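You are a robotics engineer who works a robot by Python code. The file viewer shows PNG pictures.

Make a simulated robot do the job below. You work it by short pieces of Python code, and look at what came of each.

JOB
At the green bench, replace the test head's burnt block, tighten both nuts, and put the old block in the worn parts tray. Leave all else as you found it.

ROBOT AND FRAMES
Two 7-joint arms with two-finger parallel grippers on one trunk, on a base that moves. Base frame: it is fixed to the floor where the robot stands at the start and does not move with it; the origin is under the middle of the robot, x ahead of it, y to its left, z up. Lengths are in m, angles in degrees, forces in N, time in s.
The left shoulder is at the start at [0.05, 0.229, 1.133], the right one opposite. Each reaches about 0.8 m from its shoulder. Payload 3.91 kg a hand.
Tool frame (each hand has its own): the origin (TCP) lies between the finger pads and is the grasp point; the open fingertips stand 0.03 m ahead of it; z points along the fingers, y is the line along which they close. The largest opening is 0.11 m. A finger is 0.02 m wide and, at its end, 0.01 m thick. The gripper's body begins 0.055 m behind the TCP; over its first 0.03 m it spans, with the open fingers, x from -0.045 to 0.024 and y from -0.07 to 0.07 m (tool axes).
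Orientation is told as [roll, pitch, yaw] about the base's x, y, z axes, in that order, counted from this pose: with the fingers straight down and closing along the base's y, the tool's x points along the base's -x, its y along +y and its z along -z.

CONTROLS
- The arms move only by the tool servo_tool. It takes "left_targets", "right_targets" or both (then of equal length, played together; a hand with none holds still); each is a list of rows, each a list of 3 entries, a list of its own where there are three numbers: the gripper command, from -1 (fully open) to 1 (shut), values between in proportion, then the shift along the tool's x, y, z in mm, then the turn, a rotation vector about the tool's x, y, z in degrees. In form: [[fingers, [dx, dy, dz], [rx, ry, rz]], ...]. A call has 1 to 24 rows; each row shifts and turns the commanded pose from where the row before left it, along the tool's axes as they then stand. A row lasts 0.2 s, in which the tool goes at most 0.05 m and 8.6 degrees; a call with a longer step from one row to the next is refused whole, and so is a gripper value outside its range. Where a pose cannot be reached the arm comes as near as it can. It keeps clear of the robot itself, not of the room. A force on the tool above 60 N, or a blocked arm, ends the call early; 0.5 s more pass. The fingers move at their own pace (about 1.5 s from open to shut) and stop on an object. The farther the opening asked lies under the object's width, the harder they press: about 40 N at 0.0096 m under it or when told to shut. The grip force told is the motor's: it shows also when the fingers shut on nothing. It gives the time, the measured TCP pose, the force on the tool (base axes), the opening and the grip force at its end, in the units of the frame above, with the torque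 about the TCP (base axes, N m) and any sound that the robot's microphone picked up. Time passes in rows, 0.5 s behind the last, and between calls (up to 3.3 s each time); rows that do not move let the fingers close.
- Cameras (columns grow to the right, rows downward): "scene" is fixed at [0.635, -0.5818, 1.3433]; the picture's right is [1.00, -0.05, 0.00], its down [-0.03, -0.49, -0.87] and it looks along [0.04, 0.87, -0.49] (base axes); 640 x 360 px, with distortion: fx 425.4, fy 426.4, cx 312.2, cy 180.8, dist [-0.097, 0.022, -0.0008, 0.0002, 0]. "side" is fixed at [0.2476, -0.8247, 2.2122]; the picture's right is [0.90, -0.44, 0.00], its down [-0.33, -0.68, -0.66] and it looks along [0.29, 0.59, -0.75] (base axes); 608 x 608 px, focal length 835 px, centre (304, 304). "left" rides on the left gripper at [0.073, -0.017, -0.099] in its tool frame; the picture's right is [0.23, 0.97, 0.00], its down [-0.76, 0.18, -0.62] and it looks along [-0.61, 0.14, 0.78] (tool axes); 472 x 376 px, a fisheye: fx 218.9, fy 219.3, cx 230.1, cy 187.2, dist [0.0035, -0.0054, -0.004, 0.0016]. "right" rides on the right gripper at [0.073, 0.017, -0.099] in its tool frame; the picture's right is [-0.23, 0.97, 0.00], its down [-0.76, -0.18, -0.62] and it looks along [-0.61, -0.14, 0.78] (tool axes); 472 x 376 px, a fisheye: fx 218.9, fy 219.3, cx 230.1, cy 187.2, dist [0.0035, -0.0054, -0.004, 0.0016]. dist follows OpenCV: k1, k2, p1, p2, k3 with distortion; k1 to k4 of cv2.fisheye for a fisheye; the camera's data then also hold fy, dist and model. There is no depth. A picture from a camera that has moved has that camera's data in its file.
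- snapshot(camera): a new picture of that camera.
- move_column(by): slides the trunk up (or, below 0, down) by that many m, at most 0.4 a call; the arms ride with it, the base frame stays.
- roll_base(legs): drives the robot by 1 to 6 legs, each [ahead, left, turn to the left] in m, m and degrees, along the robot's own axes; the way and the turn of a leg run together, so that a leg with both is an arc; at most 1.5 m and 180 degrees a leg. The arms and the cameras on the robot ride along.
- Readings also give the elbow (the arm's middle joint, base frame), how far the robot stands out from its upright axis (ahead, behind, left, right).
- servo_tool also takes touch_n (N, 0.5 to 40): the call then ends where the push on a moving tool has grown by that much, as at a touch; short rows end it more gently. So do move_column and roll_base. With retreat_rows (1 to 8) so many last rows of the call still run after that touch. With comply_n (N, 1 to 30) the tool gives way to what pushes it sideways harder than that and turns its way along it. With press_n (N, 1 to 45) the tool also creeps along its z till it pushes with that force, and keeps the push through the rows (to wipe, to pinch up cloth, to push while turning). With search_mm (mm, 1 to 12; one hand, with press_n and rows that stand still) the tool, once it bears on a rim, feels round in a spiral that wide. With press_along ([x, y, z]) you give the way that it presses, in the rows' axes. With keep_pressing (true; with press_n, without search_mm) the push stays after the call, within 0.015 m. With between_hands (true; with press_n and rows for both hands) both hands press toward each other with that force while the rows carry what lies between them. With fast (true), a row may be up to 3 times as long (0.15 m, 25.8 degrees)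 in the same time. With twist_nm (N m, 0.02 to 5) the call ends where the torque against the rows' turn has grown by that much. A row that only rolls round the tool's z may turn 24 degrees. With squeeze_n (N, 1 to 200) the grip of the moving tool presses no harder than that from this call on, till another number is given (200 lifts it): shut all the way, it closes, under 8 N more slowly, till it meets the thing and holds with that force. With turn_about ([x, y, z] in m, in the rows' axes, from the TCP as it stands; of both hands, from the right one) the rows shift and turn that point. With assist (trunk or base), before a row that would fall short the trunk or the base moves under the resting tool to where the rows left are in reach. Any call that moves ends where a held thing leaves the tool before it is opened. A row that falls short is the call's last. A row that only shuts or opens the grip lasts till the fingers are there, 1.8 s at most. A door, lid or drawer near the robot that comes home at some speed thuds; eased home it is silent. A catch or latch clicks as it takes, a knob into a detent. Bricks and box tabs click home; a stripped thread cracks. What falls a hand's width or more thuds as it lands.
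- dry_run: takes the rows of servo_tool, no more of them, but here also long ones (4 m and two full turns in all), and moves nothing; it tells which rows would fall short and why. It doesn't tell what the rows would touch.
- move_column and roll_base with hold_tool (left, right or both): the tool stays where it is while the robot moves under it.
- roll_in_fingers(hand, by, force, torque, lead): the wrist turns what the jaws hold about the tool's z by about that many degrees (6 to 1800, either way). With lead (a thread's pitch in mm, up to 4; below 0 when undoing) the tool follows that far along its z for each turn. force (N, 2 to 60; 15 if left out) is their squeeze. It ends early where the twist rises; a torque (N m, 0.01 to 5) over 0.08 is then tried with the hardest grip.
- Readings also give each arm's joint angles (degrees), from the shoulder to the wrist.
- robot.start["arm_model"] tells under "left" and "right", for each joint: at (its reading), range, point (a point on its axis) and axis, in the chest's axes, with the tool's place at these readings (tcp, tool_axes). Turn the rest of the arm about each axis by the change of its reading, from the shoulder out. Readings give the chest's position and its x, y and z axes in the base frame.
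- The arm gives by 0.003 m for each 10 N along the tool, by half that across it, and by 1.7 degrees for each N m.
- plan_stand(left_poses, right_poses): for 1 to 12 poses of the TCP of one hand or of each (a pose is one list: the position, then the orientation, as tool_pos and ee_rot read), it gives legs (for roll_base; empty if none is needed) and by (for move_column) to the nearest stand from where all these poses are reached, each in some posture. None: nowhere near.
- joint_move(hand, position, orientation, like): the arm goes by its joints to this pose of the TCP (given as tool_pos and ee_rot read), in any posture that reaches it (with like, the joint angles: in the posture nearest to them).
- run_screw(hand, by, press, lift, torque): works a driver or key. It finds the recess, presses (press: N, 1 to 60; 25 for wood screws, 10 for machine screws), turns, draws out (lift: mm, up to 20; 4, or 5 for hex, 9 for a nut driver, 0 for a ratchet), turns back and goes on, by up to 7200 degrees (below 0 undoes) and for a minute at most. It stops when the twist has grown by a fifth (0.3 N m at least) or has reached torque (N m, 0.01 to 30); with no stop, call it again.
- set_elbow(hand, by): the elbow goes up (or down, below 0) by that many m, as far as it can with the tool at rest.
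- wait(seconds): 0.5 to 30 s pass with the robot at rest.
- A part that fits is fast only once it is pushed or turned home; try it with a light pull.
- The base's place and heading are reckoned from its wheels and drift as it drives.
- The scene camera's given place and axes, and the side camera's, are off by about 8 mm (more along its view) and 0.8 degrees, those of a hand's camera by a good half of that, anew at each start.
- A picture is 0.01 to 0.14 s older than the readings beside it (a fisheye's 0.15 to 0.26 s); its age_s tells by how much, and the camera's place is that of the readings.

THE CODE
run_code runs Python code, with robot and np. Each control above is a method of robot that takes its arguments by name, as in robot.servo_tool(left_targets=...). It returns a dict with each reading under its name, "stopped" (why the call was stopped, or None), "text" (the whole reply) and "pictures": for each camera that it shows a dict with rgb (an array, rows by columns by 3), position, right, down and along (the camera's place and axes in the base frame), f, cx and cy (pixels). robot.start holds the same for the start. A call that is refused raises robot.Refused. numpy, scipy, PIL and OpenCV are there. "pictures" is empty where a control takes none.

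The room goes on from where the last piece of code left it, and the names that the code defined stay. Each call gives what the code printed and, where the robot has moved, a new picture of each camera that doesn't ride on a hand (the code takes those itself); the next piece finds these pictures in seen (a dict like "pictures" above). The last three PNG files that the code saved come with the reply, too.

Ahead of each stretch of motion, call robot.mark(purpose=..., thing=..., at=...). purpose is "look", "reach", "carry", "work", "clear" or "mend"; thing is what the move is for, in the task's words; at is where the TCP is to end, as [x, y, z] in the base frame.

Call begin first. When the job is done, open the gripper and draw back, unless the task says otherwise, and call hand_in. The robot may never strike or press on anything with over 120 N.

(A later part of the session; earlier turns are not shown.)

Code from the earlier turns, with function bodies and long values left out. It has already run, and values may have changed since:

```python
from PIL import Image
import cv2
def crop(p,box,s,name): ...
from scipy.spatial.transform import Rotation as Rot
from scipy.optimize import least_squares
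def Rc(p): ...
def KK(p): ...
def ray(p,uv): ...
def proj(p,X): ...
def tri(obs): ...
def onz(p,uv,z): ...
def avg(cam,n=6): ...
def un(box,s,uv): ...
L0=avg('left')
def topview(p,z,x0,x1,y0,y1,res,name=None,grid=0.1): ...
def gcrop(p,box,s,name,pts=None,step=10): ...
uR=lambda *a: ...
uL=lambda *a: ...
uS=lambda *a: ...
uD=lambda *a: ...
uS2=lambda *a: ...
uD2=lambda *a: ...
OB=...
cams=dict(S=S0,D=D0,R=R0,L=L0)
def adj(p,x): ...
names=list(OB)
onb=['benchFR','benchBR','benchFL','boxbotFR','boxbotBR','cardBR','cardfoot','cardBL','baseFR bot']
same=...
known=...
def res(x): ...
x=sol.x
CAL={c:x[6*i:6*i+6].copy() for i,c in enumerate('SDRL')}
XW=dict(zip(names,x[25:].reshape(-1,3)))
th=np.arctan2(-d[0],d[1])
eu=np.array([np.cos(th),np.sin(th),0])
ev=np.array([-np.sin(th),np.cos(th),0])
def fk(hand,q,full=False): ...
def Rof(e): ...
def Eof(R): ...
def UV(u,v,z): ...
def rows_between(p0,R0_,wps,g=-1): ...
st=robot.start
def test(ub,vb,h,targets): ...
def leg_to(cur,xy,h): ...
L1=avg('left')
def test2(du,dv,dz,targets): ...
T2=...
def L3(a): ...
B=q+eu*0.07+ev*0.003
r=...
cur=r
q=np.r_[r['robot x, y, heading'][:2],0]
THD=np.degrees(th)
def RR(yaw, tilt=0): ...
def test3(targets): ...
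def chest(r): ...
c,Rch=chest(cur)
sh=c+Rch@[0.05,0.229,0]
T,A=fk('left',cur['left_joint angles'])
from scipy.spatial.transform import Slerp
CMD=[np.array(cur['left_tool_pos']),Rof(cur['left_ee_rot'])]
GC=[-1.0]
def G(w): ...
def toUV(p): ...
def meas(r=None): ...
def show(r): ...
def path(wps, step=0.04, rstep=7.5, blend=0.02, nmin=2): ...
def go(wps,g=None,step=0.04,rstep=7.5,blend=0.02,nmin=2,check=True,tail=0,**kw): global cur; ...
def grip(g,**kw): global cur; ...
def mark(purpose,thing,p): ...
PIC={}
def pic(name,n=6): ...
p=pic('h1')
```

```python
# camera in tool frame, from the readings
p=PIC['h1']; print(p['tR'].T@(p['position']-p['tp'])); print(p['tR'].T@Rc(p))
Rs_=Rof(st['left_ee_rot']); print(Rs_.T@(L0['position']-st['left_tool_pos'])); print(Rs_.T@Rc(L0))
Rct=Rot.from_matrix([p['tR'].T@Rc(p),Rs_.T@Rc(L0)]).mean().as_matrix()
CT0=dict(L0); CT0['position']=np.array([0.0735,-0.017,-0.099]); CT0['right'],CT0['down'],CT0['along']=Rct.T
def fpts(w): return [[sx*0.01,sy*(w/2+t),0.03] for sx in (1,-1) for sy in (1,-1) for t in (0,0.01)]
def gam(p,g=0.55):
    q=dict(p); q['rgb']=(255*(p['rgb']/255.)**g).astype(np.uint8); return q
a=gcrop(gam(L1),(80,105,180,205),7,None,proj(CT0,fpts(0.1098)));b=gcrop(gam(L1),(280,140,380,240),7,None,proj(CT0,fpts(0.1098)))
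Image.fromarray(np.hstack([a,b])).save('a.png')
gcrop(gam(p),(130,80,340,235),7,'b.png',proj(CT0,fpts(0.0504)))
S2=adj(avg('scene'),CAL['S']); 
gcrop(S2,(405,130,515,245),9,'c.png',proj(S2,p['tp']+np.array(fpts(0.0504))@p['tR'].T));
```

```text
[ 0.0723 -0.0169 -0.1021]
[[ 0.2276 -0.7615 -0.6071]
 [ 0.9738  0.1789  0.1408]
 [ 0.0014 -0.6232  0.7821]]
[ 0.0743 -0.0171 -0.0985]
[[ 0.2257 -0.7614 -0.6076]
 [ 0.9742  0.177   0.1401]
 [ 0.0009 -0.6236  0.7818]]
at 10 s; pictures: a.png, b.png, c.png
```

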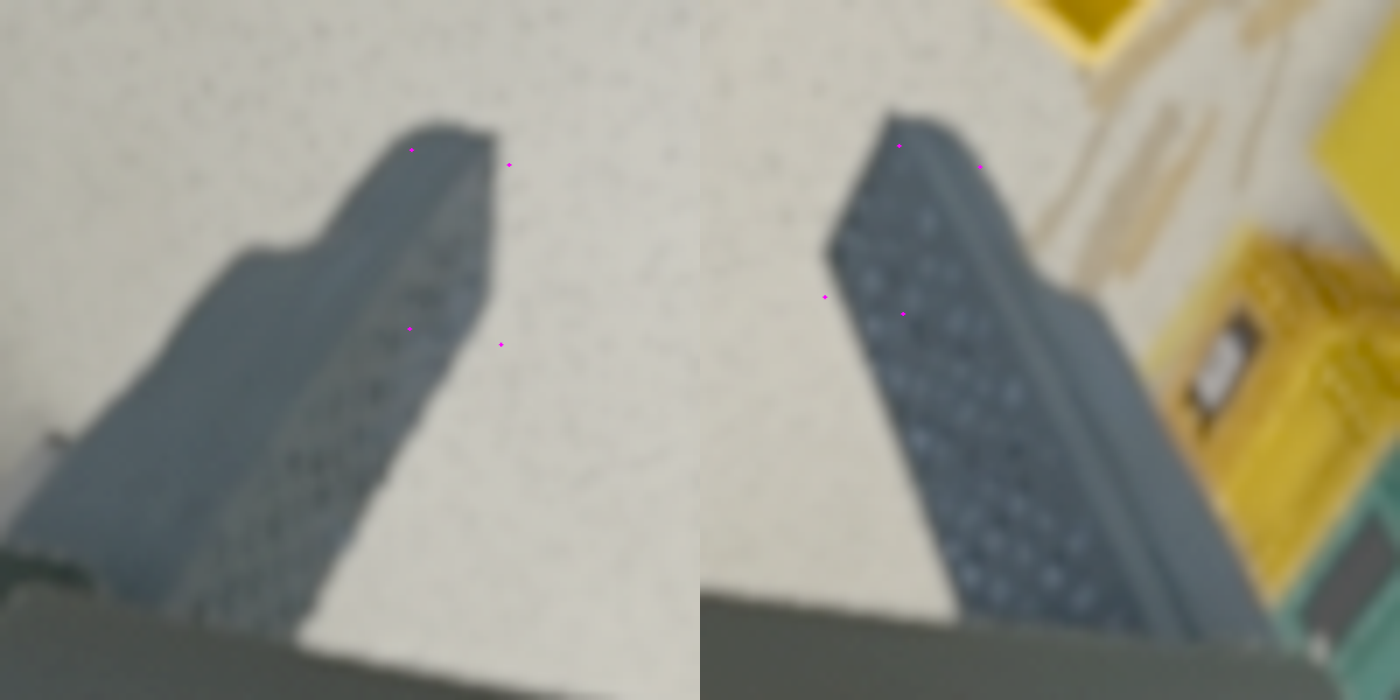

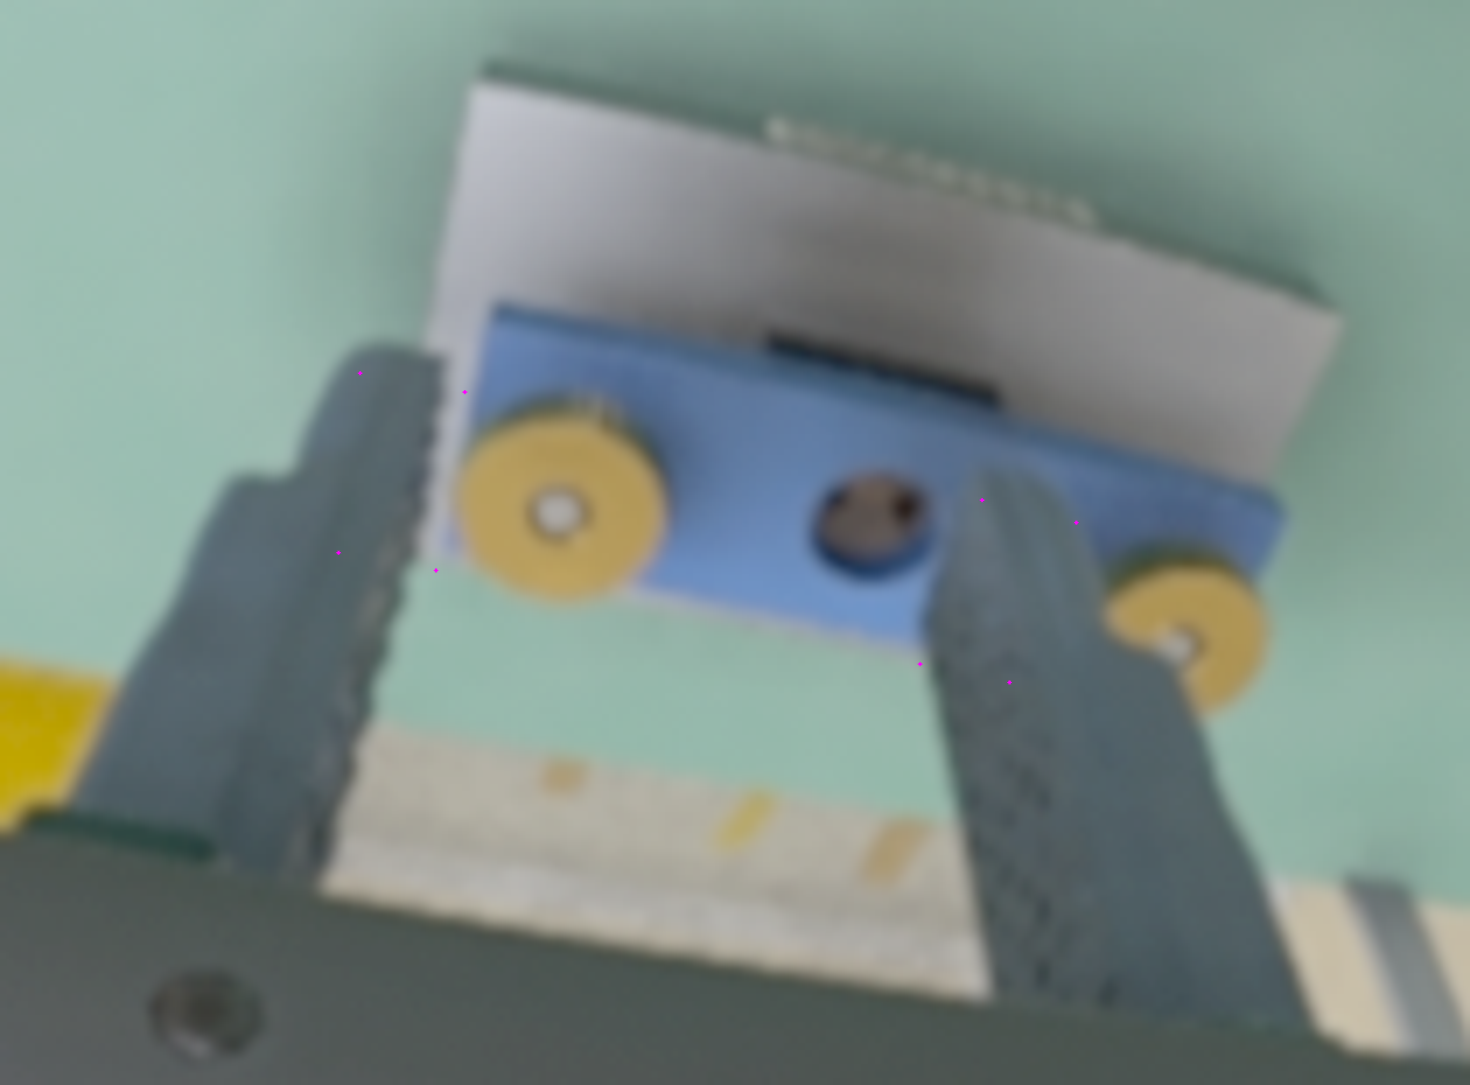

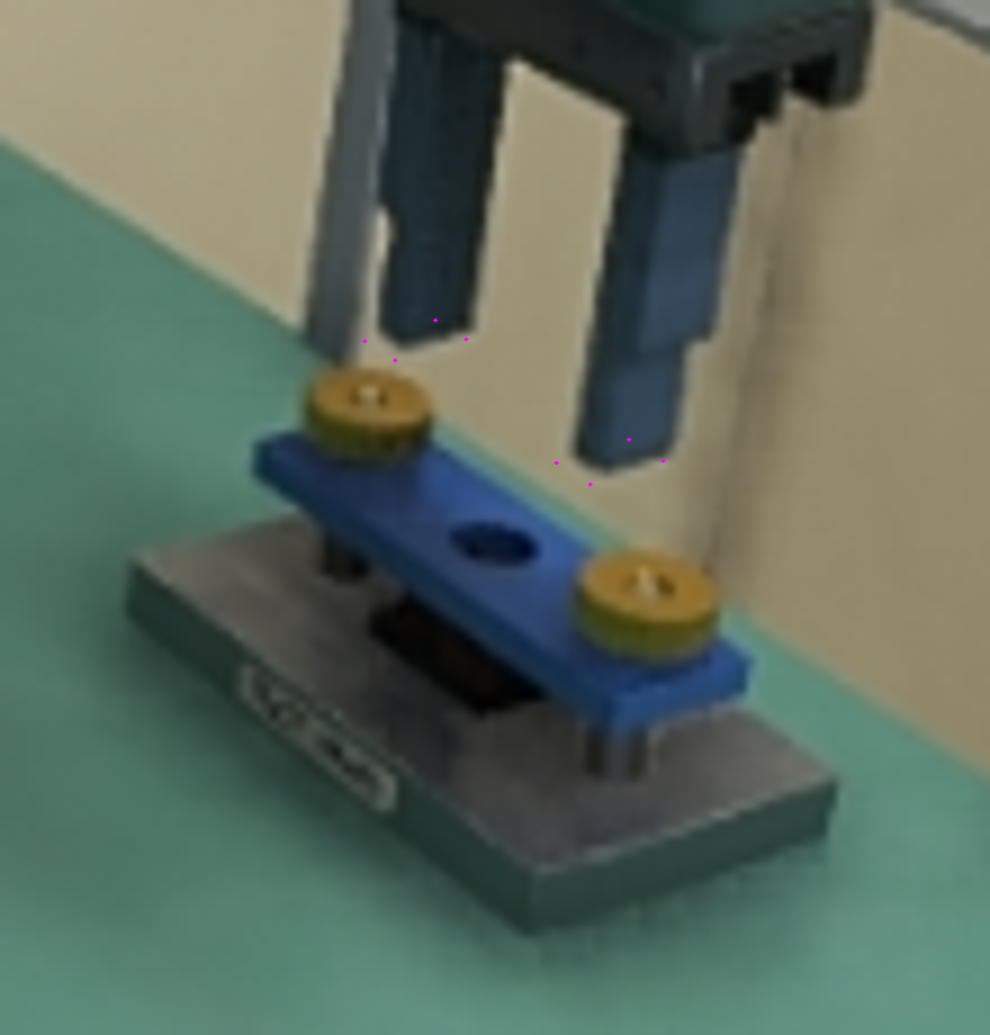

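```python
sn=robot.snapshot(camera='left'); print(sn.keys()); print(sn['text'])
def tool_from_cam(p):
    R=Rc(p)@Rct.T; U,_,V=np.linalg.svd(R); R=U@V
    return np.array(p['position'])-R@CT0['position'],R
print(toUV(tool_from_cam(PIC['h1'])[0]),toUV(tool_from_cam(sn['pictures']['left'])[0]), tool_from_cam(L0)[0],tool_from_cam(L1)[0])
```

```text
dict_keys(['stopped', 'text', 'taken', 'pictures'])
taken
[ 0.9444 -0.2489  1.0002] [ 0.9444 -0.2489  1.0002] [0.4174 0.3094 1.0614] [ 0.6312 -0.3608  1.0607]
at 10 s; pictures: none, as the robot has not moved
```

```python
def handcam(p,xc,T=None):
    # corrected camera for a hand picture; xc = offset in the tool frame
    tp,tR=T if T is not None else tool_from_cam(p)
    ct=adj(CT0,xc); q=dict(p); q['position']=tp+tR@ct['position']; q['right'],q['down'],q['along']=(tR@Rc(ct)).T; q['tp'],q['tR']=tp,tR; return q
def odo(T,o):
    R=Rot.from_euler('z',o[3]).as_matrix(); c=np.array([0.19,-0.11,0]); return R@(T[0]-c)+c+o[:3],R@T[1]
uh=lambda *a:un((130,80),7,a)
H1={'nutR':uh(562,508),'nutL':uh(1180,640),'hole':uh(873,526),'baseFR top':uh(473,80),'baseFL top':uh(1343,320),'baseFR bot':uh(485,60),'bar FR':uh(490,320),'bar FL':uh(1287,515),'benchBR':un((0,0),2.5,(272,425)),'cardBR':un((0,0),2.5,(1116,268)),'cardfoot':un((0,0),2.5,(997,488))}
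ua=lambda *a:un((80,105),7,a); ub_=lambda x,y:un((280,140),7,(x-700,y))
FO=[(ua(499,133),1,-1,0.1098),(ua(490,298),-1,-1,0.1098),(ub_(890,110),1,1,0.1098),(ub_(822,252),-1,1,0.1098),(uh(447,357),1,-1,0.0504),(uh(977,462),1,1,0.0504),(uh(920,615),-1,1,0.0504)]
us3=lambda *a:un((405,130),9,a)
FS=[(us3(403,350),[0.009,0.0252,0.03]),(us3(474,331),[-0.009,0.0252,0.03]),(us3(574,455),[0.009,-0.0252,0.03])]
TL0=tool_from_cam(L0);TH1=tool_from_cam(PIC['h1'])
def res2(x):
    cs={c:adj(cams[c],x[6*i:6*i+6]) for i,c in enumerate('SDR')}; xc=x[18:24]; cs['L']=handcam(L0,xc,TL0)
    zb=x[24]; o=x[25:29]; fa,fz=x[29:31]; X=dict(zip(names,x[31:].reshape(-1,3))); r=[]
    Th=odo(TH1,o); ch=handcam(PIC['h1'],xc,Th); ct=adj(CT0,xc)
    for n in names:
        for c,uv in OB[n].items(): r+=list((proj(cs[c],X[n])[0]-uv)/0.5)
    for n,uv in H1.items(): r+=list((proj(ch,X[n])[0]-uv)/0.5)
    for uv,sx,sy,w in FO: r+=list((proj(ct,[sx*fa,sy*w/2,fz])[0]-uv)/0.4)
    for uv,Y in FS: r+=list((proj(cs['S'],Th[0]+Th[1]@Y)[0]-uv)/0.5)
    r+=[(fa-0.009)/0.001,(fz-0.03)/0.001]+list(o/[0.006,0.006,0.001,0.01])
    for c,uv,Y in known: r+=list((proj(cs[c],Y)[0]-uv)/1.0)
    for n in onb: r.append((X[n][2]-zb)/0.001)
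    for g in same:
        for n in g[1:]: r.append((X[n][2]-X[g[0]][2])/0.0005)
    for a,b in (('boxbotFR','boxtopFR'),('boxbotBR','boxtopBR'),('baseFR top','baseFR bot')): r+=list((X[a]-X[b])[:2]/0.0005)
    for i,(sp,sr) in enumerate([(.006,.5),(.006,.5),(.003,.3),(.003,.3)]):
        r+=list(x[6*i:6*i+3]/sp)+list(x[6*i+3:6*i+6]/np.radians(sr))
    return np.array(r)
x0=np.r_[x[:18],np.zeros(6),x[24],np.zeros(4),0.009,0.03,x[25:]]
sol=least_squares(res2,x0,loss='soft_l1',x_scale=0.01); y=sol.x
print(sol.cost,y[24],y[25:29],y[29:31])
for i,c in enumerate('SDRL'): print(c,y[6*i:6*i+3],np.degrees(y[6*i+3:6*i+6]))
CAL={c:y[6*i:6*i+6].copy() for i,c in enumerate('SDRL')}; XC=CAL['L']; ODO=y[25:29]
def w2o(X):
    R=Rot.from_euler('z',ODO[3]).as_matrix(); c=np.array([0.19,-0.11,0]); return R.T@(X-c-ODO[:3])+c
XO={n:w2o(X) for n,X in zip(names,y[31:].reshape(-1,3))}
for n in names: print(n,toUV(XO[n]))
print(np.round(np.sort(np.abs(res2(y)))[-8:],1))
ct=adj(CT0,XC)
for uv,sx,sy,w in FO: print(np.round(proj(ct,[sx*y[29],sy*w/2,y[30]])[0]-uv,2),end=' ')
ch=handcam(PIC['h1'],XC)
for n,uv in H1.items(): print(n,np.round(proj(ch,XO[n])[0]-uv,2),end=' ')
```

```text
46.620083016351145 0.8520646643901157 [-0.0012  0.0015 -0.0003 -0.0039] [0.0091 0.0288]
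S [0.0043 0.0008 0.0098] [-0.0666  0.4186 -1.047 ]
D [-0.0023  0.0066 -0.0001] [-0.3675 -0.6645 -0.3921]
R [ 0.0037  0.0001 -0.0048] [-0.1814 -0.0898  0.2827]
L [-0.0034  0.0025 -0.003 ] [0.143  0.0118 0.3466]
benchFR [ 0.4376 -0.4146  0.8518]
benchBR [ 1.0847 -0.4129  0.8511]
benchFL [0.4348 0.5337 0.8524]
boxbotFR [0.4967 0.0285 0.8524]
boxbotBR [0.6017 0.0335 0.8524]
boxtopFR [0.4967 0.0288 0.9383]
boxtopBR [0.6017 0.0334 0.9385]
boxtopFL [0.4859 0.2236 0.9384]
rigtopFR [0.4852 0.2582 0.9358]
rigtopFL [0.4746 0.4631 0.9358]
greyFL [ 0.5933 -0.0504  0.8658]
greyBR [ 0.6669 -0.2014  0.8659]
greyBL [ 0.6988 -0.0767  0.8659]
greyFR [ 0.5612 -0.1739  0.8657]
cardBR [0.8314 0.0797 0.8526]
cardfoot [1.0209 0.0977 0.8526]
cardBL [0.7925 0.498  0.8528]
pn1 [0.8492 0.1964 0.9113]
pn2 [0.8563 0.1191 0.9112]
nutL [ 0.9833 -0.1668  0.9192]
nutR [ 0.9828 -0.2605  0.9191]
hole [ 0.9849 -0.2135  0.9029]
baseFR top [ 0.9402 -0.2863  0.869 ]
baseFL top [ 0.9433 -0.1382  0.8689]
baseBR top [ 1.0289 -0.2875  0.869 ]
baseFR bot [ 0.9406 -0.2865  0.8532]
bar FR [ 0.9639 -0.2754  0.9028]
bar FL [ 0.9662 -0.1505  0.9028]
bar BR [ 1.0028 -0.2769  0.9028]
blk top FL [ 0.6243 -0.1069  0.878 ]
blk top BL [ 0.6447 -0.1126  0.878 ]
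blk top BR [ 0.6374 -0.1422  0.8779]
blk top FR [ 0.6162 -0.1371  0.8779]
blk bot FR [ 0.6172 -0.1372  0.858 ]
signTL [ 1.0782 -0.0231  1.201 ]
signTR [ 1.0811 -0.3321  1.2012]
[1.6 1.7 1.7 1.7 2.1 2.4 2.5 3.2]
[-0.15 -0.1 ] [0.18 0.01] [ 0.02 -0.05] [ 0.26 -0.15] [ 0.66 -0.02] [-0.99  0.18] [-0.68  0.16] nutR [-0.28  0.26] nutL [0.13 0.29] hole [0.15 0.1 ] baseFR top [0.14 0.25] baseFL top [-0.05 -0.19] baseFR bot [ 0.23 -0.19] bar FR [-0.05 -0.18] bar FL [ 0.32 -0.01] benchBR [-0.16 -0.76] cardBR [-0.71 -0.08] cardfoot [0.22 0.01]
at 10 s; pictures: none, as the robot has not moved
```

```python
def pic(name,n=6):
    p=handcam(avg('left',n),XC); p['w']=cur['left_width']; p['cmd']=(CMD[0].copy(),CMD[1].copy()); PIC[name]=p
    print('pic',name,'tcp',toUV(p['tp']),'rot',Eof(p['tR']),'lean',np.degrees(toUV(p['tR'][:,2])[:2])); return p
def circ(c,r,n=24,R=np.eye(3)):
    a=np.linspace(0,2*np.pi,n,endpoint=False); return np.array(c)+r*np.stack([np.cos(a),np.sin(a),0*a],1)@R.T
def at(pt,R,d=0.023): return (np.array(pt)-R[:,2]*d,R)   # pose whose point d ahead of the TCP is pt
def ortho(p,c,half,res=0.0001,name=None,marks=(),g=0.7,grid=0.01):
    hu,hv=(half,half) if np.isscalar(half) else half
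    us=c[0]+hu-(np.arange(int(round(2*hu/res)))+0.5)*res; vs=c[1]+hv-(np.arange(int(round(2*hv/res)))+0.5)*res
    U,V=np.meshgrid(us,vs,indexing='ij'); pts=U.reshape(-1,1)*eu+V.reshape(-1,1)*ev+[0,0,c[2]]
    uv=proj(p,pts).astype(np.float32).reshape(*U.shape,2)
    im=cv2.remap(gam(p,g)['rgb'],uv[...,0],uv[...,1],cv2.INTER_CUBIC)
    if grid:
        ov=im.copy()
        for u in np.arange(np.ceil(us[-1]/grid)*grid,us[0],grid):
            k=int(round((us[0]-u)/res)); cv2.line(ov,(0,k),(im.shape[1],k),(255,255,255),1)
            for m in (im,ov): cv2.putText(m,'%.3f'%u,(2,k-2),0,0.4,(255,0,0),1)
        for v in np.arange(np.ceil(vs[-1]/grid)*grid,vs[0],grid):
            k=int(round((vs[0]-v)/res)); cv2.line(ov,(k,0),(k,im.shape[0]),(255,255,255),1)
            for m in (im,ov): cv2.putText(m,'%.3f'%v,(k+2,12),0,0.4,(255,0,0),1)
        im=cv2.addWeighted(im,0.75,ov,0.25,0)
    for u,v,rad in marks: cv2.circle(im,(int((vs[0]-v)/res),int((us[0]-u)/res)),max(2,int(rad/res)),(255,0,255),1,cv2.LINE_AA)
    if name: Image.fromarray(im).save(name)
    return im
TILT=1.5; RN=RR(THD,TILT)
go([at(UV(0.983,-0.2612,0.933),RN)],g=G(0.046),step=0.025)
p=pic('h2'); gcrop(gam(p),(130,80,340,235),6,'a.png',proj(p,circ(UV(0.9833,-0.2605,0.919),0.015)))
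ortho(p,(0.983,-0.23,0.919),(0.04,0.08),0.000125,'b.png',[(0.9833,-0.2605,0.015),(0.9833,-0.1668,0.015)])
S2=adj(avg('scene'),CAL['S']); gcrop(S2,(405,130,515,245),9,'c.png');
```

```text
t 11.4 uvz [ 0.9798 -0.2607  0.957 ] cmd [ 0.9824 -0.2612  0.956 ] rot [0.1, -1.6, 21.0] lean [1.6 0.1] F [-0.8 -0.4 -0.7] T [ 0.01  0.03 -0.03] w 0.0454 g 0.0 q [-53.1, 88.2, 63.9, 24.4, 79.0, -92.0, 17.6]
   > left joints allow a turn about the tool's z of: [190.0, -150.0]
   > stops so far: 1
pic h2 tcp [ 0.9801 -0.2626  0.9572] rot [ 0.2705 -1.6889 21.053 ] lean [1.6887 0.2705]
at 11 s; pictures: scene, side, a.png, b.png, c.png
```

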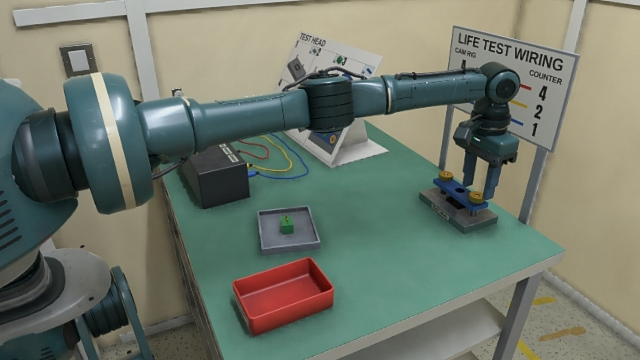

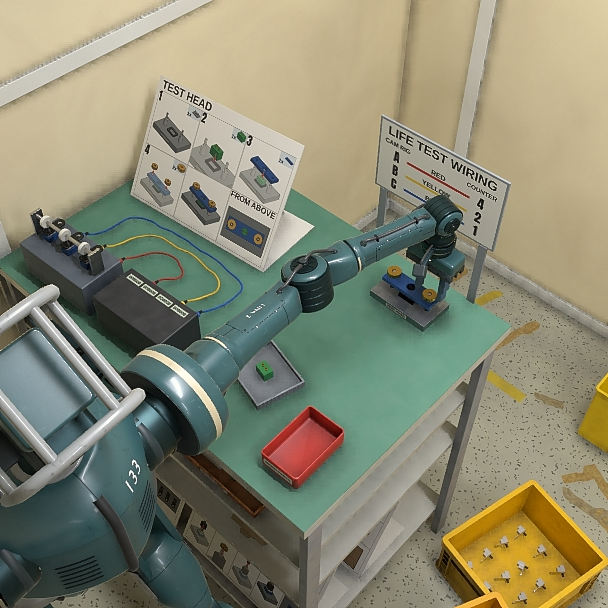

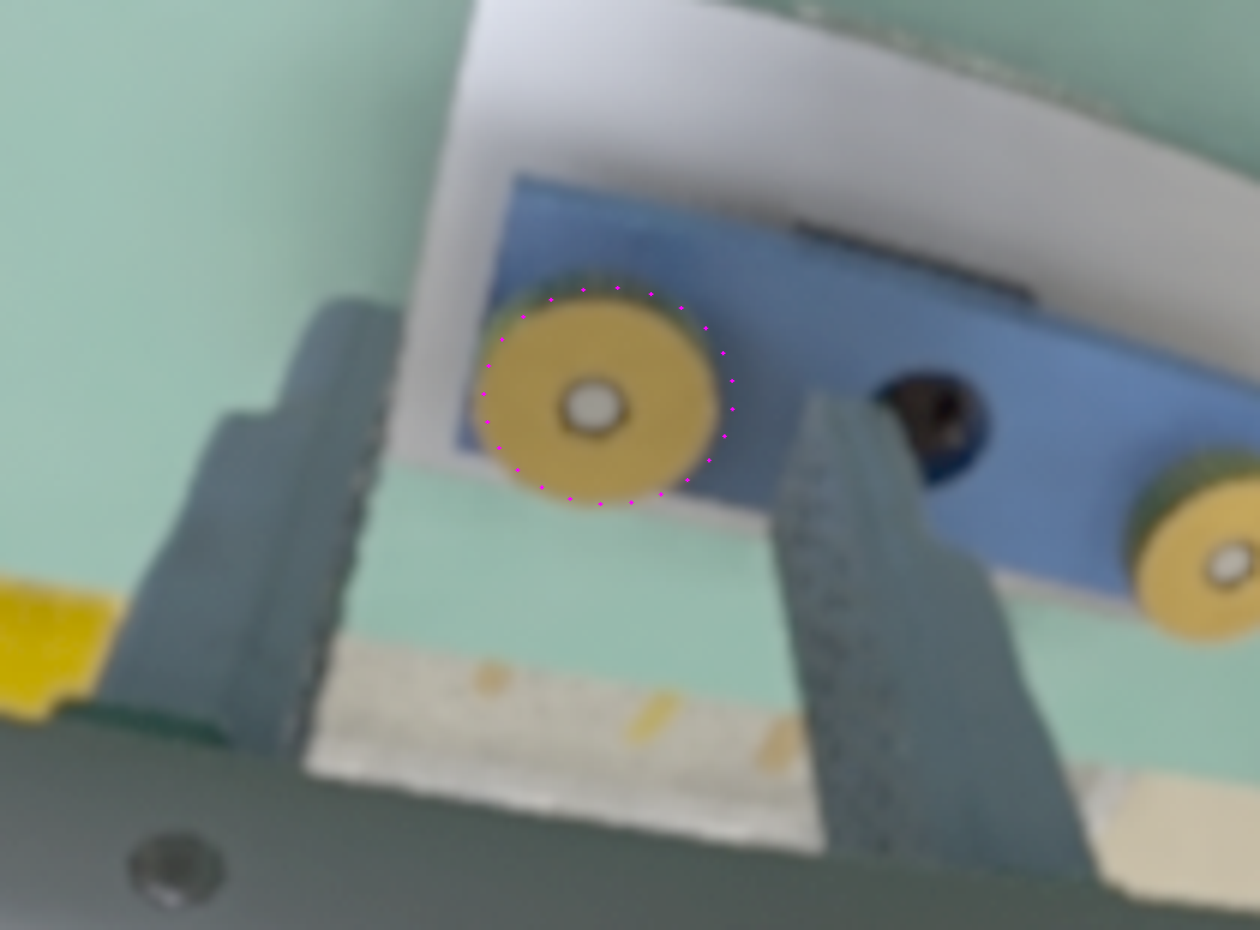

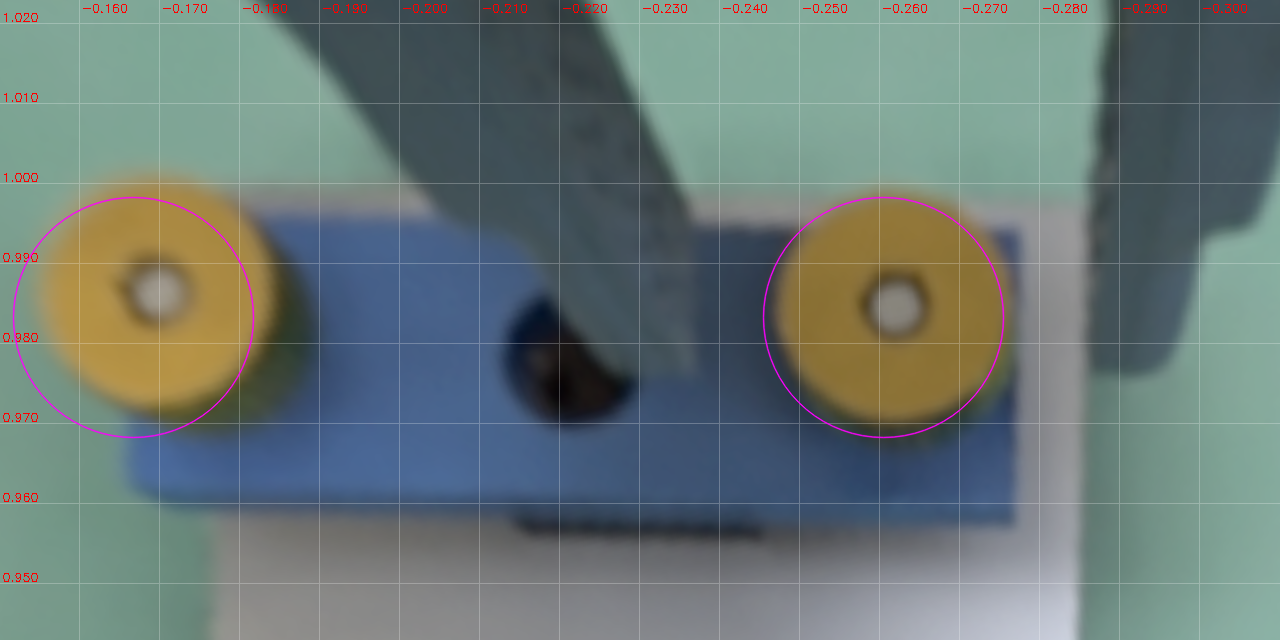

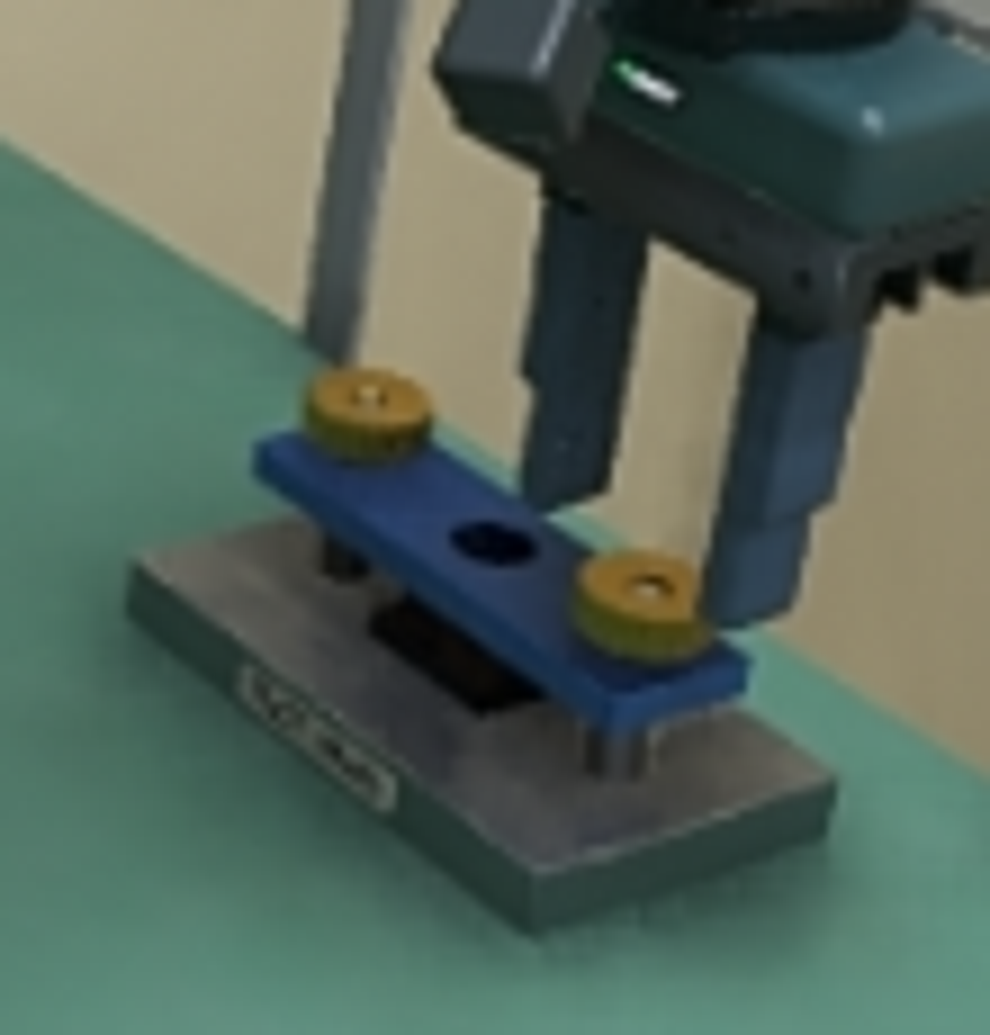

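```python
from scipy.ndimage import map_coordinates, gaussian_filter
def ccam(p): return handcam(p,XC,p['cmd'])
def samp(p,X):
    uv=proj(p,X.reshape(-1,3)); im=p['rgb'].astype(float)
    return np.stack([map_coordinates(im[...,k],[uv[:,1],uv[:,0]],order=1) for k in range(3)],-1).reshape(*X.shape[:-1],3)
def fit_nut(p,c,r0=0.0148,span=0.004):
    c=np.array(c,float)
    for it in range(3):
        a=np.linspace(0,2*np.pi,48,endpoint=False); rs=np.linspace(r0-span,r0+span,81)
        X=UV(*c)+rs[None,:,None]*(np.cos(a)[:,None,None]*eu+np.sin(a)[:,None,None]*ev)
        s=samp(p,X); f=s[...,0]-s[...,2]; d=-np.gradient(gaussian_filter(f,(0,4)),axis=1)
        k=d.argmax(1); w=d.max(1); ok=(w>0.35*np.median(w))&(k>0)&(k<80)
        pts=np.stack([np.cos(a),np.sin(a)],1)[ok]*rs[k[ok]][:,None]
        so=least_squares(lambda x:(np.linalg.norm(pts-x[:2],axis=1)-x[2])/0.00015,[0,0,r0],loss='cauchy',x_scale=0.001)
        c[:2]+=so.x[:2]; span=0.002
    return c,so.x[2],int((np.abs(so.fun)<2).sum())
for n in ('h1','h2'):
    for z in (0.917,0.919):
        print(n,z,fit_nut(ccam(PIC[n]),(0.985,-0.261,z)),fit_nut(ccam(PIC[n]),(0.986,-0.168,z)))
```

```text
h1 0.917 (array([ 0.9854, -0.2614,  0.917 ]), np.float64(0.014927648875762504), 32) (array([ 0.9861, -0.1663,  0.917 ]), np.float64(0.01418437240929487), 14)
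h1 0.919 (array([ 0.9841, -0.2615,  0.919 ]), np.float64(0.014773553480226829), 33) (array([ 0.9853, -0.1675,  0.919 ]), np.float64(0.014179457952019518), 16)
h2 0.917 (array([ 0.9872, -0.2605,  0.917 ]), np.float64(0.014498011119731502), 46) (array([ 0.9889, -0.1681,  0.917 ]), np.float64(0.014311556859708273), 36)
h2 0.919 (array([ 0.9861, -0.2608,  0.919 ]), np.float64(0.014291462997076928), 47) (array([ 0.9877, -0.1696,  0.919 ]), np.float64(0.014104111497677988), 37)
at 11 s; pictures: none, as the robot has not moved
```

```python
uh2=lambda *a:un((130,80),6,a)
H1['nutR']=uh(558,511);H1['nutL']=uh(1177,648)
H2={'nutR':uh2(594,408),'nutL':uh2(1231,566),'bar FR':uh2(513,184),'bar BR':uh2(455,450),'hole':uh2(928,430)}
TH2=(PIC['h2']['tp'],PIC['h2']['cmd'][1]); TH1=(TH1[0],PIC['h1']['cmd'][1])
FS2=[(us3(541,512),[0.009,0.0237,0.03]),(us3(610,491),[-0.009,0.0237,0.03])]
FS=[(us3(403,350),[0.009,0.026,0.03]),(us3(474,331),[-0.009,0.026,0.03]),(us3(574,455),[0.009,-0.026,0.03])]
def res3(x):
    cs={c:adj(cams[c],x[6*i:6*i+6]) for i,c in enumerate('SDR')}; xc=x[18:24]; e=x[-10:]; cs['L']=handcam(L0,xc,(TL0[0]+e[6:9],TL0[1]))
    zb=x[24]; o=x[25:29]; fa,fz=x[29:31]; X=dict(zip(names,x[31:-10].reshape(-1,3))); r=list(e[:9]/0.0008)+[e[9]/0.001]
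    ct=adj(CT0,xc)
    for n in names:
        for c,uv in OB[n].items(): r+=list((proj(cs[c],X[n])[0]-uv)/0.5)
    for T,H,F,ee in ((TH1,H1,FS,e[:3]),(TH2,H2,FS2,e[3:6])):
        Th=odo((T[0]+ee,T[1]),o); ch=handcam(PIC['h1'],xc,Th)
        for n,uv in H.items(): r+=list((proj(ch,X[n])[0]-uv)/0.4)
        for uv,Y in F: r+=list((proj(cs['S'],Th[0]+Th[1]@Y)[0]-uv)/0.4)
    for uv,sx,sy,w in FO: r+=list((proj(ct,[sx*fa,sy*(w/2+e[9]),fz])[0]-uv)/0.3)
    r+=[(fa-0.0095)/0.001,(fz-0.03)/0.0007]+list(o/[0.006,0.006,0.001,0.01])
    for c,uv,Y in known: r+=list((proj(cs[c],Y)[0]-uv)/1.0)
    for n in onb: r.append((X[n][2]-zb)/0.001)
    for g in same:
        for n in g[1:]: r.append((X[n][2]-X[g[0]][2])/0.0005)
    r+=list(((X['nutL']+X['nutR'])/2-X['hole'])[:2]/0.0005)
    for a,b in (('boxbotFR','boxtopFR'),('boxbotBR','boxtopBR'),('baseFR top','baseFR bot')): r+=list((X[a]-X[b])[:2]/0.0005)
    for i,(sp,sr) in enumerate([(.006,.5),(.006,.5),(.003,.3),(.003,.3)]):
        r+=list(x[6*i:6*i+3]/sp)+list(x[6*i+3:6*i+6]/np.radians(sr))
    return np.array(r)
sol=least_squares(res3,np.r_[y,np.zeros(10)],loss='soft_l1',x_scale=0.01); y3=sol.x
print(sol.cost,y3[24],y3[25:29],y3[29:31],y3[-10:])
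for i,c in enumerate('SDRL'): print(c,y3[6*i:6*i+3],np.degrees(y3[6*i+3:6*i+6]))
CAL={c:y3[6*i:6*i+6].copy() for i,c in enumerate('SDRL')}; XC=CAL['L']; ODO=y3[25:29]
XO={n:w2o(X) for n,X in zip(names,y3[31:-10].reshape(-1,3))}
for n in names[19:]: print(n,toUV(XO[n]))
tp=TH2[0]+y3[-7:-4]; print('tcp',toUV(tp),'nut in tool',TH2[1].T@(XO['nutR']-tp))
ch=handcam(PIC['h1'],XC,(tp,TH2[1]))
for n,uv in H2.items(): print(n,np.round(proj(ch,XO[n])[0]-uv,2),end=' ')
print(fit_nut(ch,toUV(XO['nutR'])))
```

```text
51.1597530509405 0.8527694830298482 [-0.0009  0.0025 -0.0002 -0.0033] [0.0093 0.0302] [ 0.0007 -0.0004 -0.0006 -0.0008  0.0004  0.0004  0.0004  0.0001  0.0003  0.001 ]
S [ 0.0053 -0.0002  0.0098] [-0.0086  0.4632 -0.979 ]
D [-0.0015  0.0035  0.0007] [-0.298  -0.6517 -0.3211]
R [ 0.0033 -0.0006 -0.0038] [-0.1853 -0.0963  0.3417]
L [-0.002   0.0022 -0.0042] [ 0.1354 -0.0127  0.3142]
nutL [ 0.9855 -0.1667  0.9179]
nutR [ 0.9839 -0.2615  0.918 ]
hole [ 0.9847 -0.214   0.9029]
baseFR top [ 0.9397 -0.2873  0.8689]
baseFL top [ 0.943  -0.1387  0.8689]
baseBR top [ 1.0286 -0.2884  0.8689]
baseFR bot [ 0.9402 -0.2875  0.8534]
bar FR [ 0.9633 -0.2765  0.9027]
bar FL [ 0.9659 -0.1511  0.9027]
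bar BR [ 1.0033 -0.2773  0.9027]
blk top FL [ 0.6235 -0.1079  0.8782]
blk top BL [ 0.6439 -0.1136  0.8783]
blk top BR [ 0.6366 -0.1433  0.8781]
blk top FR [ 0.6155 -0.1381  0.8782]
blk bot FR [ 0.6164 -0.1383  0.8582]
signTL [ 1.0786 -0.0234  1.201 ]
signTR [ 1.0813 -0.3332  1.2012]
tcp [ 0.9795 -0.2619  0.9576] nut in tool [-0.0033  0.0005  0.0397]
nutR [ 0.01 -0.17] nutL [ 1.13 -0.11] bar FR [0.14 0.21] bar BR [-0.02 -0.07] hole [-0.23 -0.04] (array([ 0.9838, -0.262 ,  0.918 ]), np.float64(0.013289282575888165), 14)
at 11 s; pictures: none, as the robot has not moved
```

```python
NR=CMD[0]+CMD[1]@np.array([-0.0033,0.0007,0.0397]); print(toUV(NR))
TILT=2.5; RN=RR(THD,TILT)
def nut_in_tool(p,z=0.018,c0=(0,0),r0=0.0145):
    # ortho fit in a frame tied to the tool: u=-x, v=y, height=-z
    q=handcam(p,XC,(np.zeros(3),Rof([0,0,THD])))
    c,r,n=fit_nut(q,(-c0[0],c0[1],-z),r0); return np.array([-c[0],c[1],z]),round(float(r),5),n
go([at(NR-[0,0,0.005],RN)],step=0.012)
p=pic('h3',4); print(nut_in_tool(p))
gcrop(gam(p),(130,80,340,235),6,'a.png')
c=nut_in_tool(p)[0]
if np.hypot(*c[:2])<0.0015:
    grip(1,squeeze_n=15); p=pic('h4',4); print(nut_in_tool(p)); gcrop(gam(p),(130,80,340,235),6,'b.png')
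S2=adj(avg('scene'),CAL['S']); gcrop(S2,(405,130,515,245),9,'c.png');
```

```text
[ 0.9867 -0.2605  0.9164]
t 12.7 uvz [ 0.985  -0.2601  0.9341] cmd [ 0.9857 -0.2605  0.9344] rot [-0.1, -2.2, 21.0] lean [ 2.2 -0.1] F [-0.2 -0.3  0. ] T [ 0.04  0.01 -0.02] w 0.0454 g 0.0 q [-58.5, 89.9, 54.2, 21.0, 93.5, -86.3, 16.0]
   > left joints allow a turn about the tool's z of: [190.0, -150.0]
   > stops so far: 1
pic h3 tcp [ 0.986  -0.2602  0.9343] rot [-0.0301 -2.1713 21.0282] lean [ 2.1708 -0.0311]
(array([0.0032, 0.0004, 0.018 ]), 0.01468, 27)
at 13 s; pictures: scene, side, a.png, c.png
```

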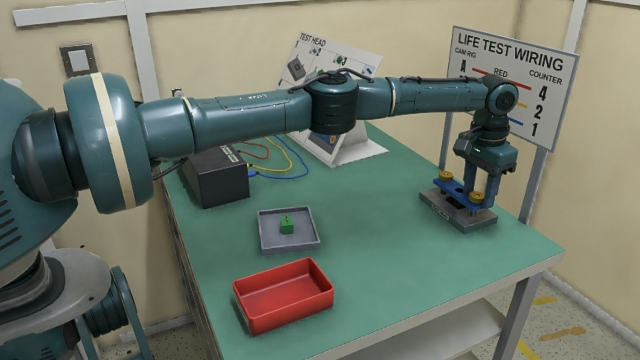

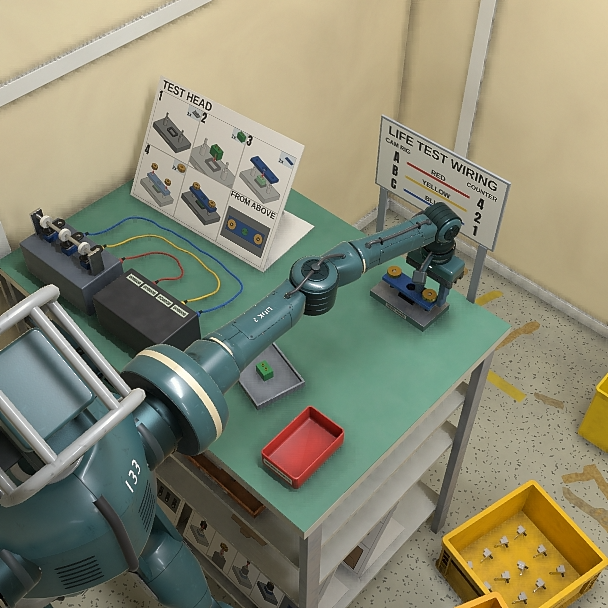

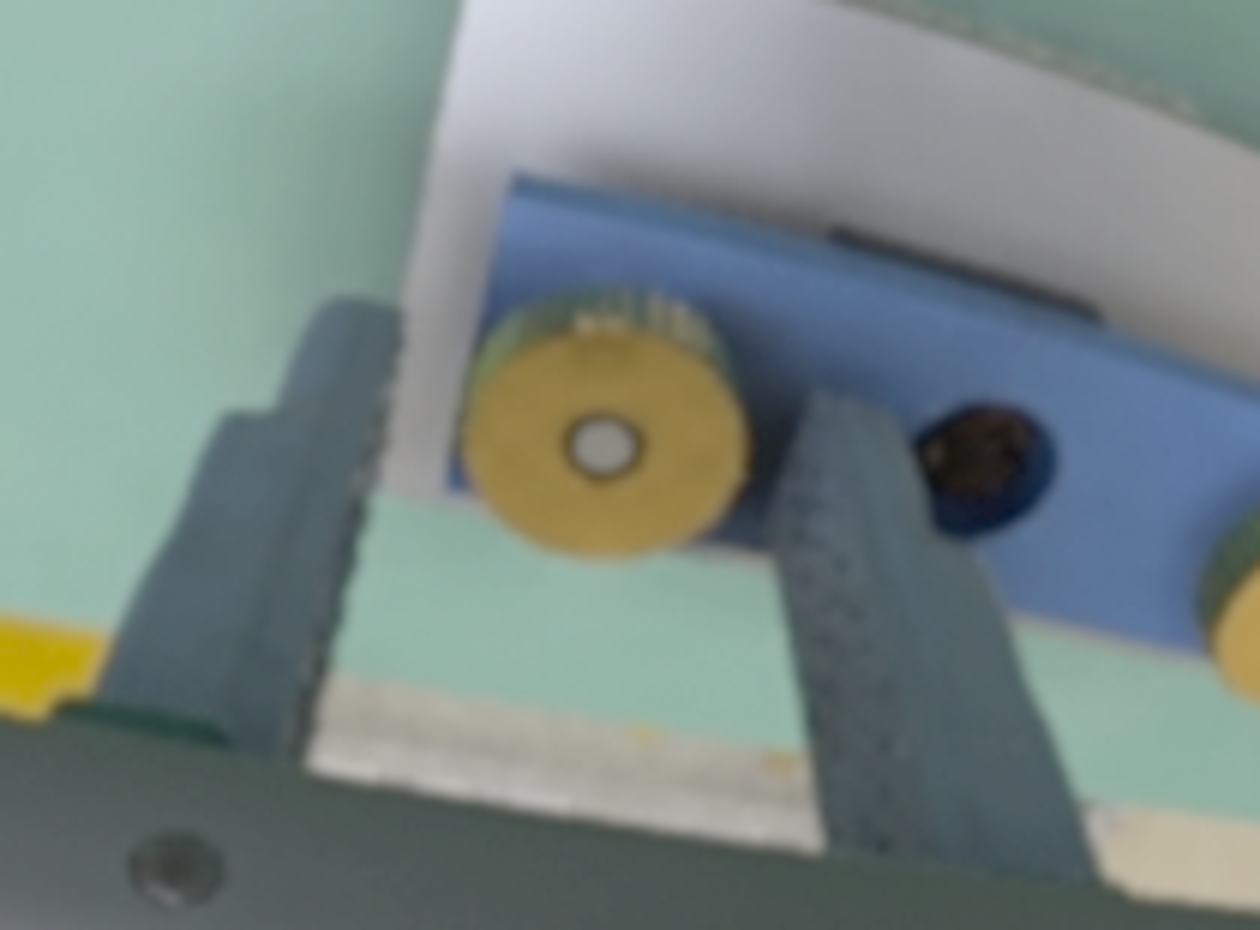

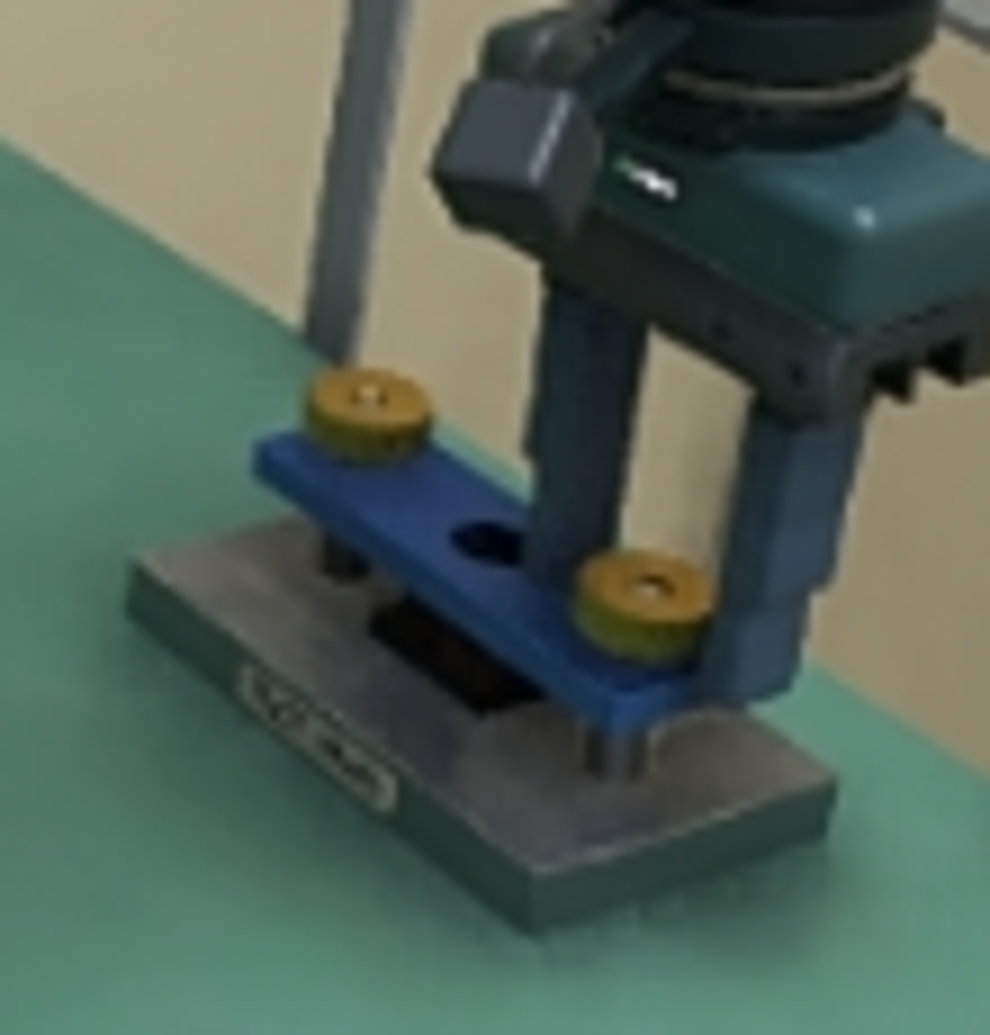

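```python
def locate(p,H,X=None):
    X=X or XO
    f=lambda e:np.concatenate([(proj(handcam(p,XC,(p['tp']+e,p['tR'])),X[n])[0]-uv)/0.4 for n,uv in H.items()]+[e/0.001])
    so=least_squares(f,np.zeros(3),x_scale=0.001); print('shift',toUV(so.x),np.round(so.fun,1)); return p['tp']+so.x
p=PIC['h3']
tp=locate(p,{'nutR':uh2(603,446),'bar FR':uh2(511,192),'bar BR':uh2(447,491),'hole':uh2(985,468)})
print(toUV(tp),p['tR'].T@(XO['nutR']-tp))
for n in ('h2','h3'):
  for z in (0.916,0.918): print(n,fit_nut(handcam(PIC[n],XC),(0.984,-0.261,z)))
fp=np.array([[sx*0.0093,sy*(0.0237+t),0.03] for sx in (1,-1) for sy in (1,-1) for t in (0,0.009)])
gcrop(S2,(440,170,510,225),14,'c.png',np.vstack([proj(S2,odo((tp,p['tR']),ODO)[0]+fp@p['tR'].T),proj(S2,circ(odo((XO['nutR'],np.eye(3)),ODO)[0],0.015))]));
```

```text
shift [ 0.0011 -0.0015  0.0008] [ 0.9  1.4  0.2 -1.3 -0.8 -0.4 -1.1  0.5  1.6 -1.   0.8]
[ 0.9871 -0.2617  0.9351] [0.0039 0.0003 0.017 ]
h2 (array([ 0.9907, -0.2596,  0.916 ]), np.float64(0.015179433088819604), 43)
h2 (array([ 0.9895, -0.2598,  0.918 ]), np.float64(0.014978604208332429), 44)
h3 (array([ 0.9881, -0.2578,  0.916 ]), np.float64(0.015281216788980517), 41)
h3 (array([ 0.987 , -0.2579,  0.918 ]), np.float64(0.015063152025442226), 37)
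at 13 s; pictures: c.png
```

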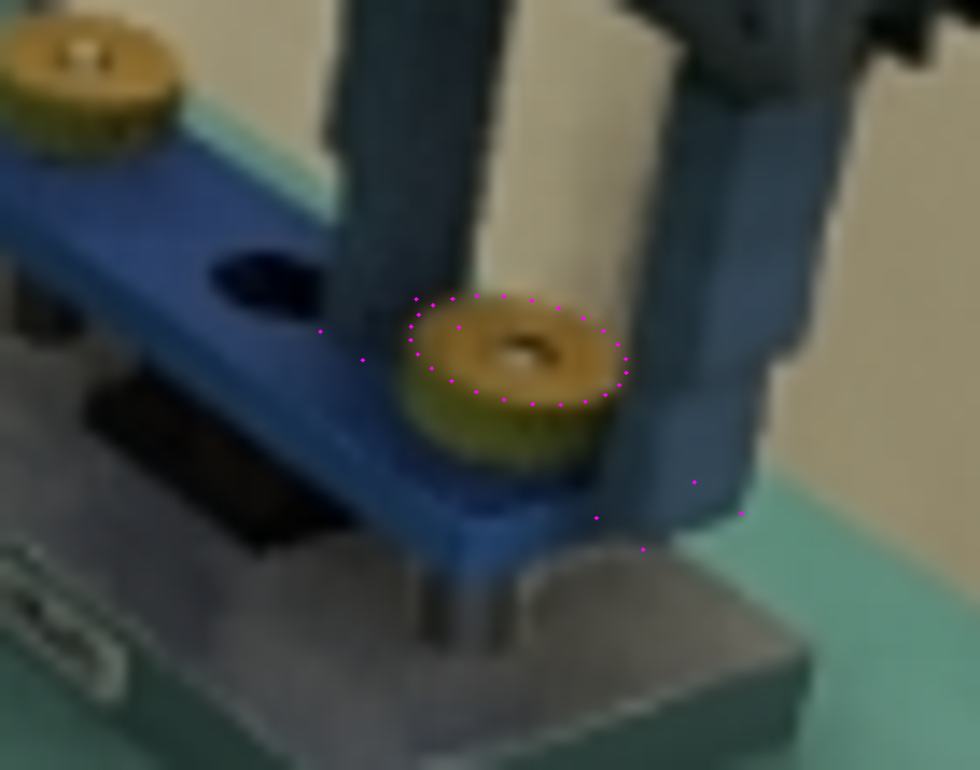

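```python
_hc=handcam
def handcam(p,xc,T=None):
    if T is None and p.get('corr'): T=(p['tp'],p['tR'])
    q=_hc(p,xc,T); q['corr']=True; return q
for n in ('h2','h3'): PIC[n]['corr']=True
NR=NR-eu*0.0036+ev*0.0003+[0,0,0.0005]
TILT=1.5; RN=RR(THD,TILT)
go([at(NR-[0,0,0.005],RN)],step=0.012,g=1,squeeze_n=15,tail=3)
p=pic('h4',4); print(nut_in_tool(p,0.0175)); gcrop(gam(p),(130,80,340,235),6,'a.png')
def roll(**kw):
    global cur
    r=robot.roll_in_fingers(hand='left',**kw); cur=r; show(r); return r
c=nut_in_tool(p,0.0175)[0]
if np.hypot(*c[:2])<0.0015:
    mark('work','right nut',CMD[0])
    roll(by=-20,force=20,torque=1.0,lead=-1.25)
    p=pic('h5',4); print(nut_in_tool(p,0.0175)); gcrop(gam(p),(130,80,340,235),6,'b.png')
S2=adj(avg('scene'),CAL['S']); gcrop(S2,(405,130,515,245),9,'c.png');
```

```text
t 14.1 uvz [ 0.981  -0.2602  0.9339] cmd [ 0.9825 -0.2602  0.9349] rot [0.2, -1.5, 21.1] lean [1.5 0.2] F [0.8 0.6 0.5] T [ 0.03  0.02 -0.02] w 0.0291 g 11.8 q [-56.9, 88.9, 55.7, 22.7, 90.3, -87.6, 17.0]
   > left joints allow a turn about the tool's z of: [190.0, -150.0]
   > stops so far: 1
pic h4 tcp [ 0.9815 -0.2604  0.935 ] rot [ 0.257  -1.4827 21.14  ] lean [1.4821 0.2592]
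(array([-0.0003,  0.0001,  0.0175]), 0.01461, 38)
t 16.2 uvz [ 0.9811 -0.2598  0.9339] cmd [ 0.9825 -0.2602  0.9349] rot [-0.5, -1.3, 41.2] lean [ 1.4 -0. ] F [ 0.1 -0.   0.7] T [-0.02 -0.03  0.  ] w 0.0446 g 0.0 q [-55.7, 89.1, 53.9, 22.3, 91.0, -87.6, 36.9]
   > stops so far: 1
   > fingers rolled: -20.0
   > strokes: 1
pic h5 tcp [ 0.9815 -0.2609  0.9342] rot [-0.4429 -1.3523 41.2922] lean [1.4219 0.0521]
(array([-0.0003, -0.0005,  0.0175]), 0.01469, 35)
at 16 s; pictures: scene, side, a.png, b.png, c.png
```

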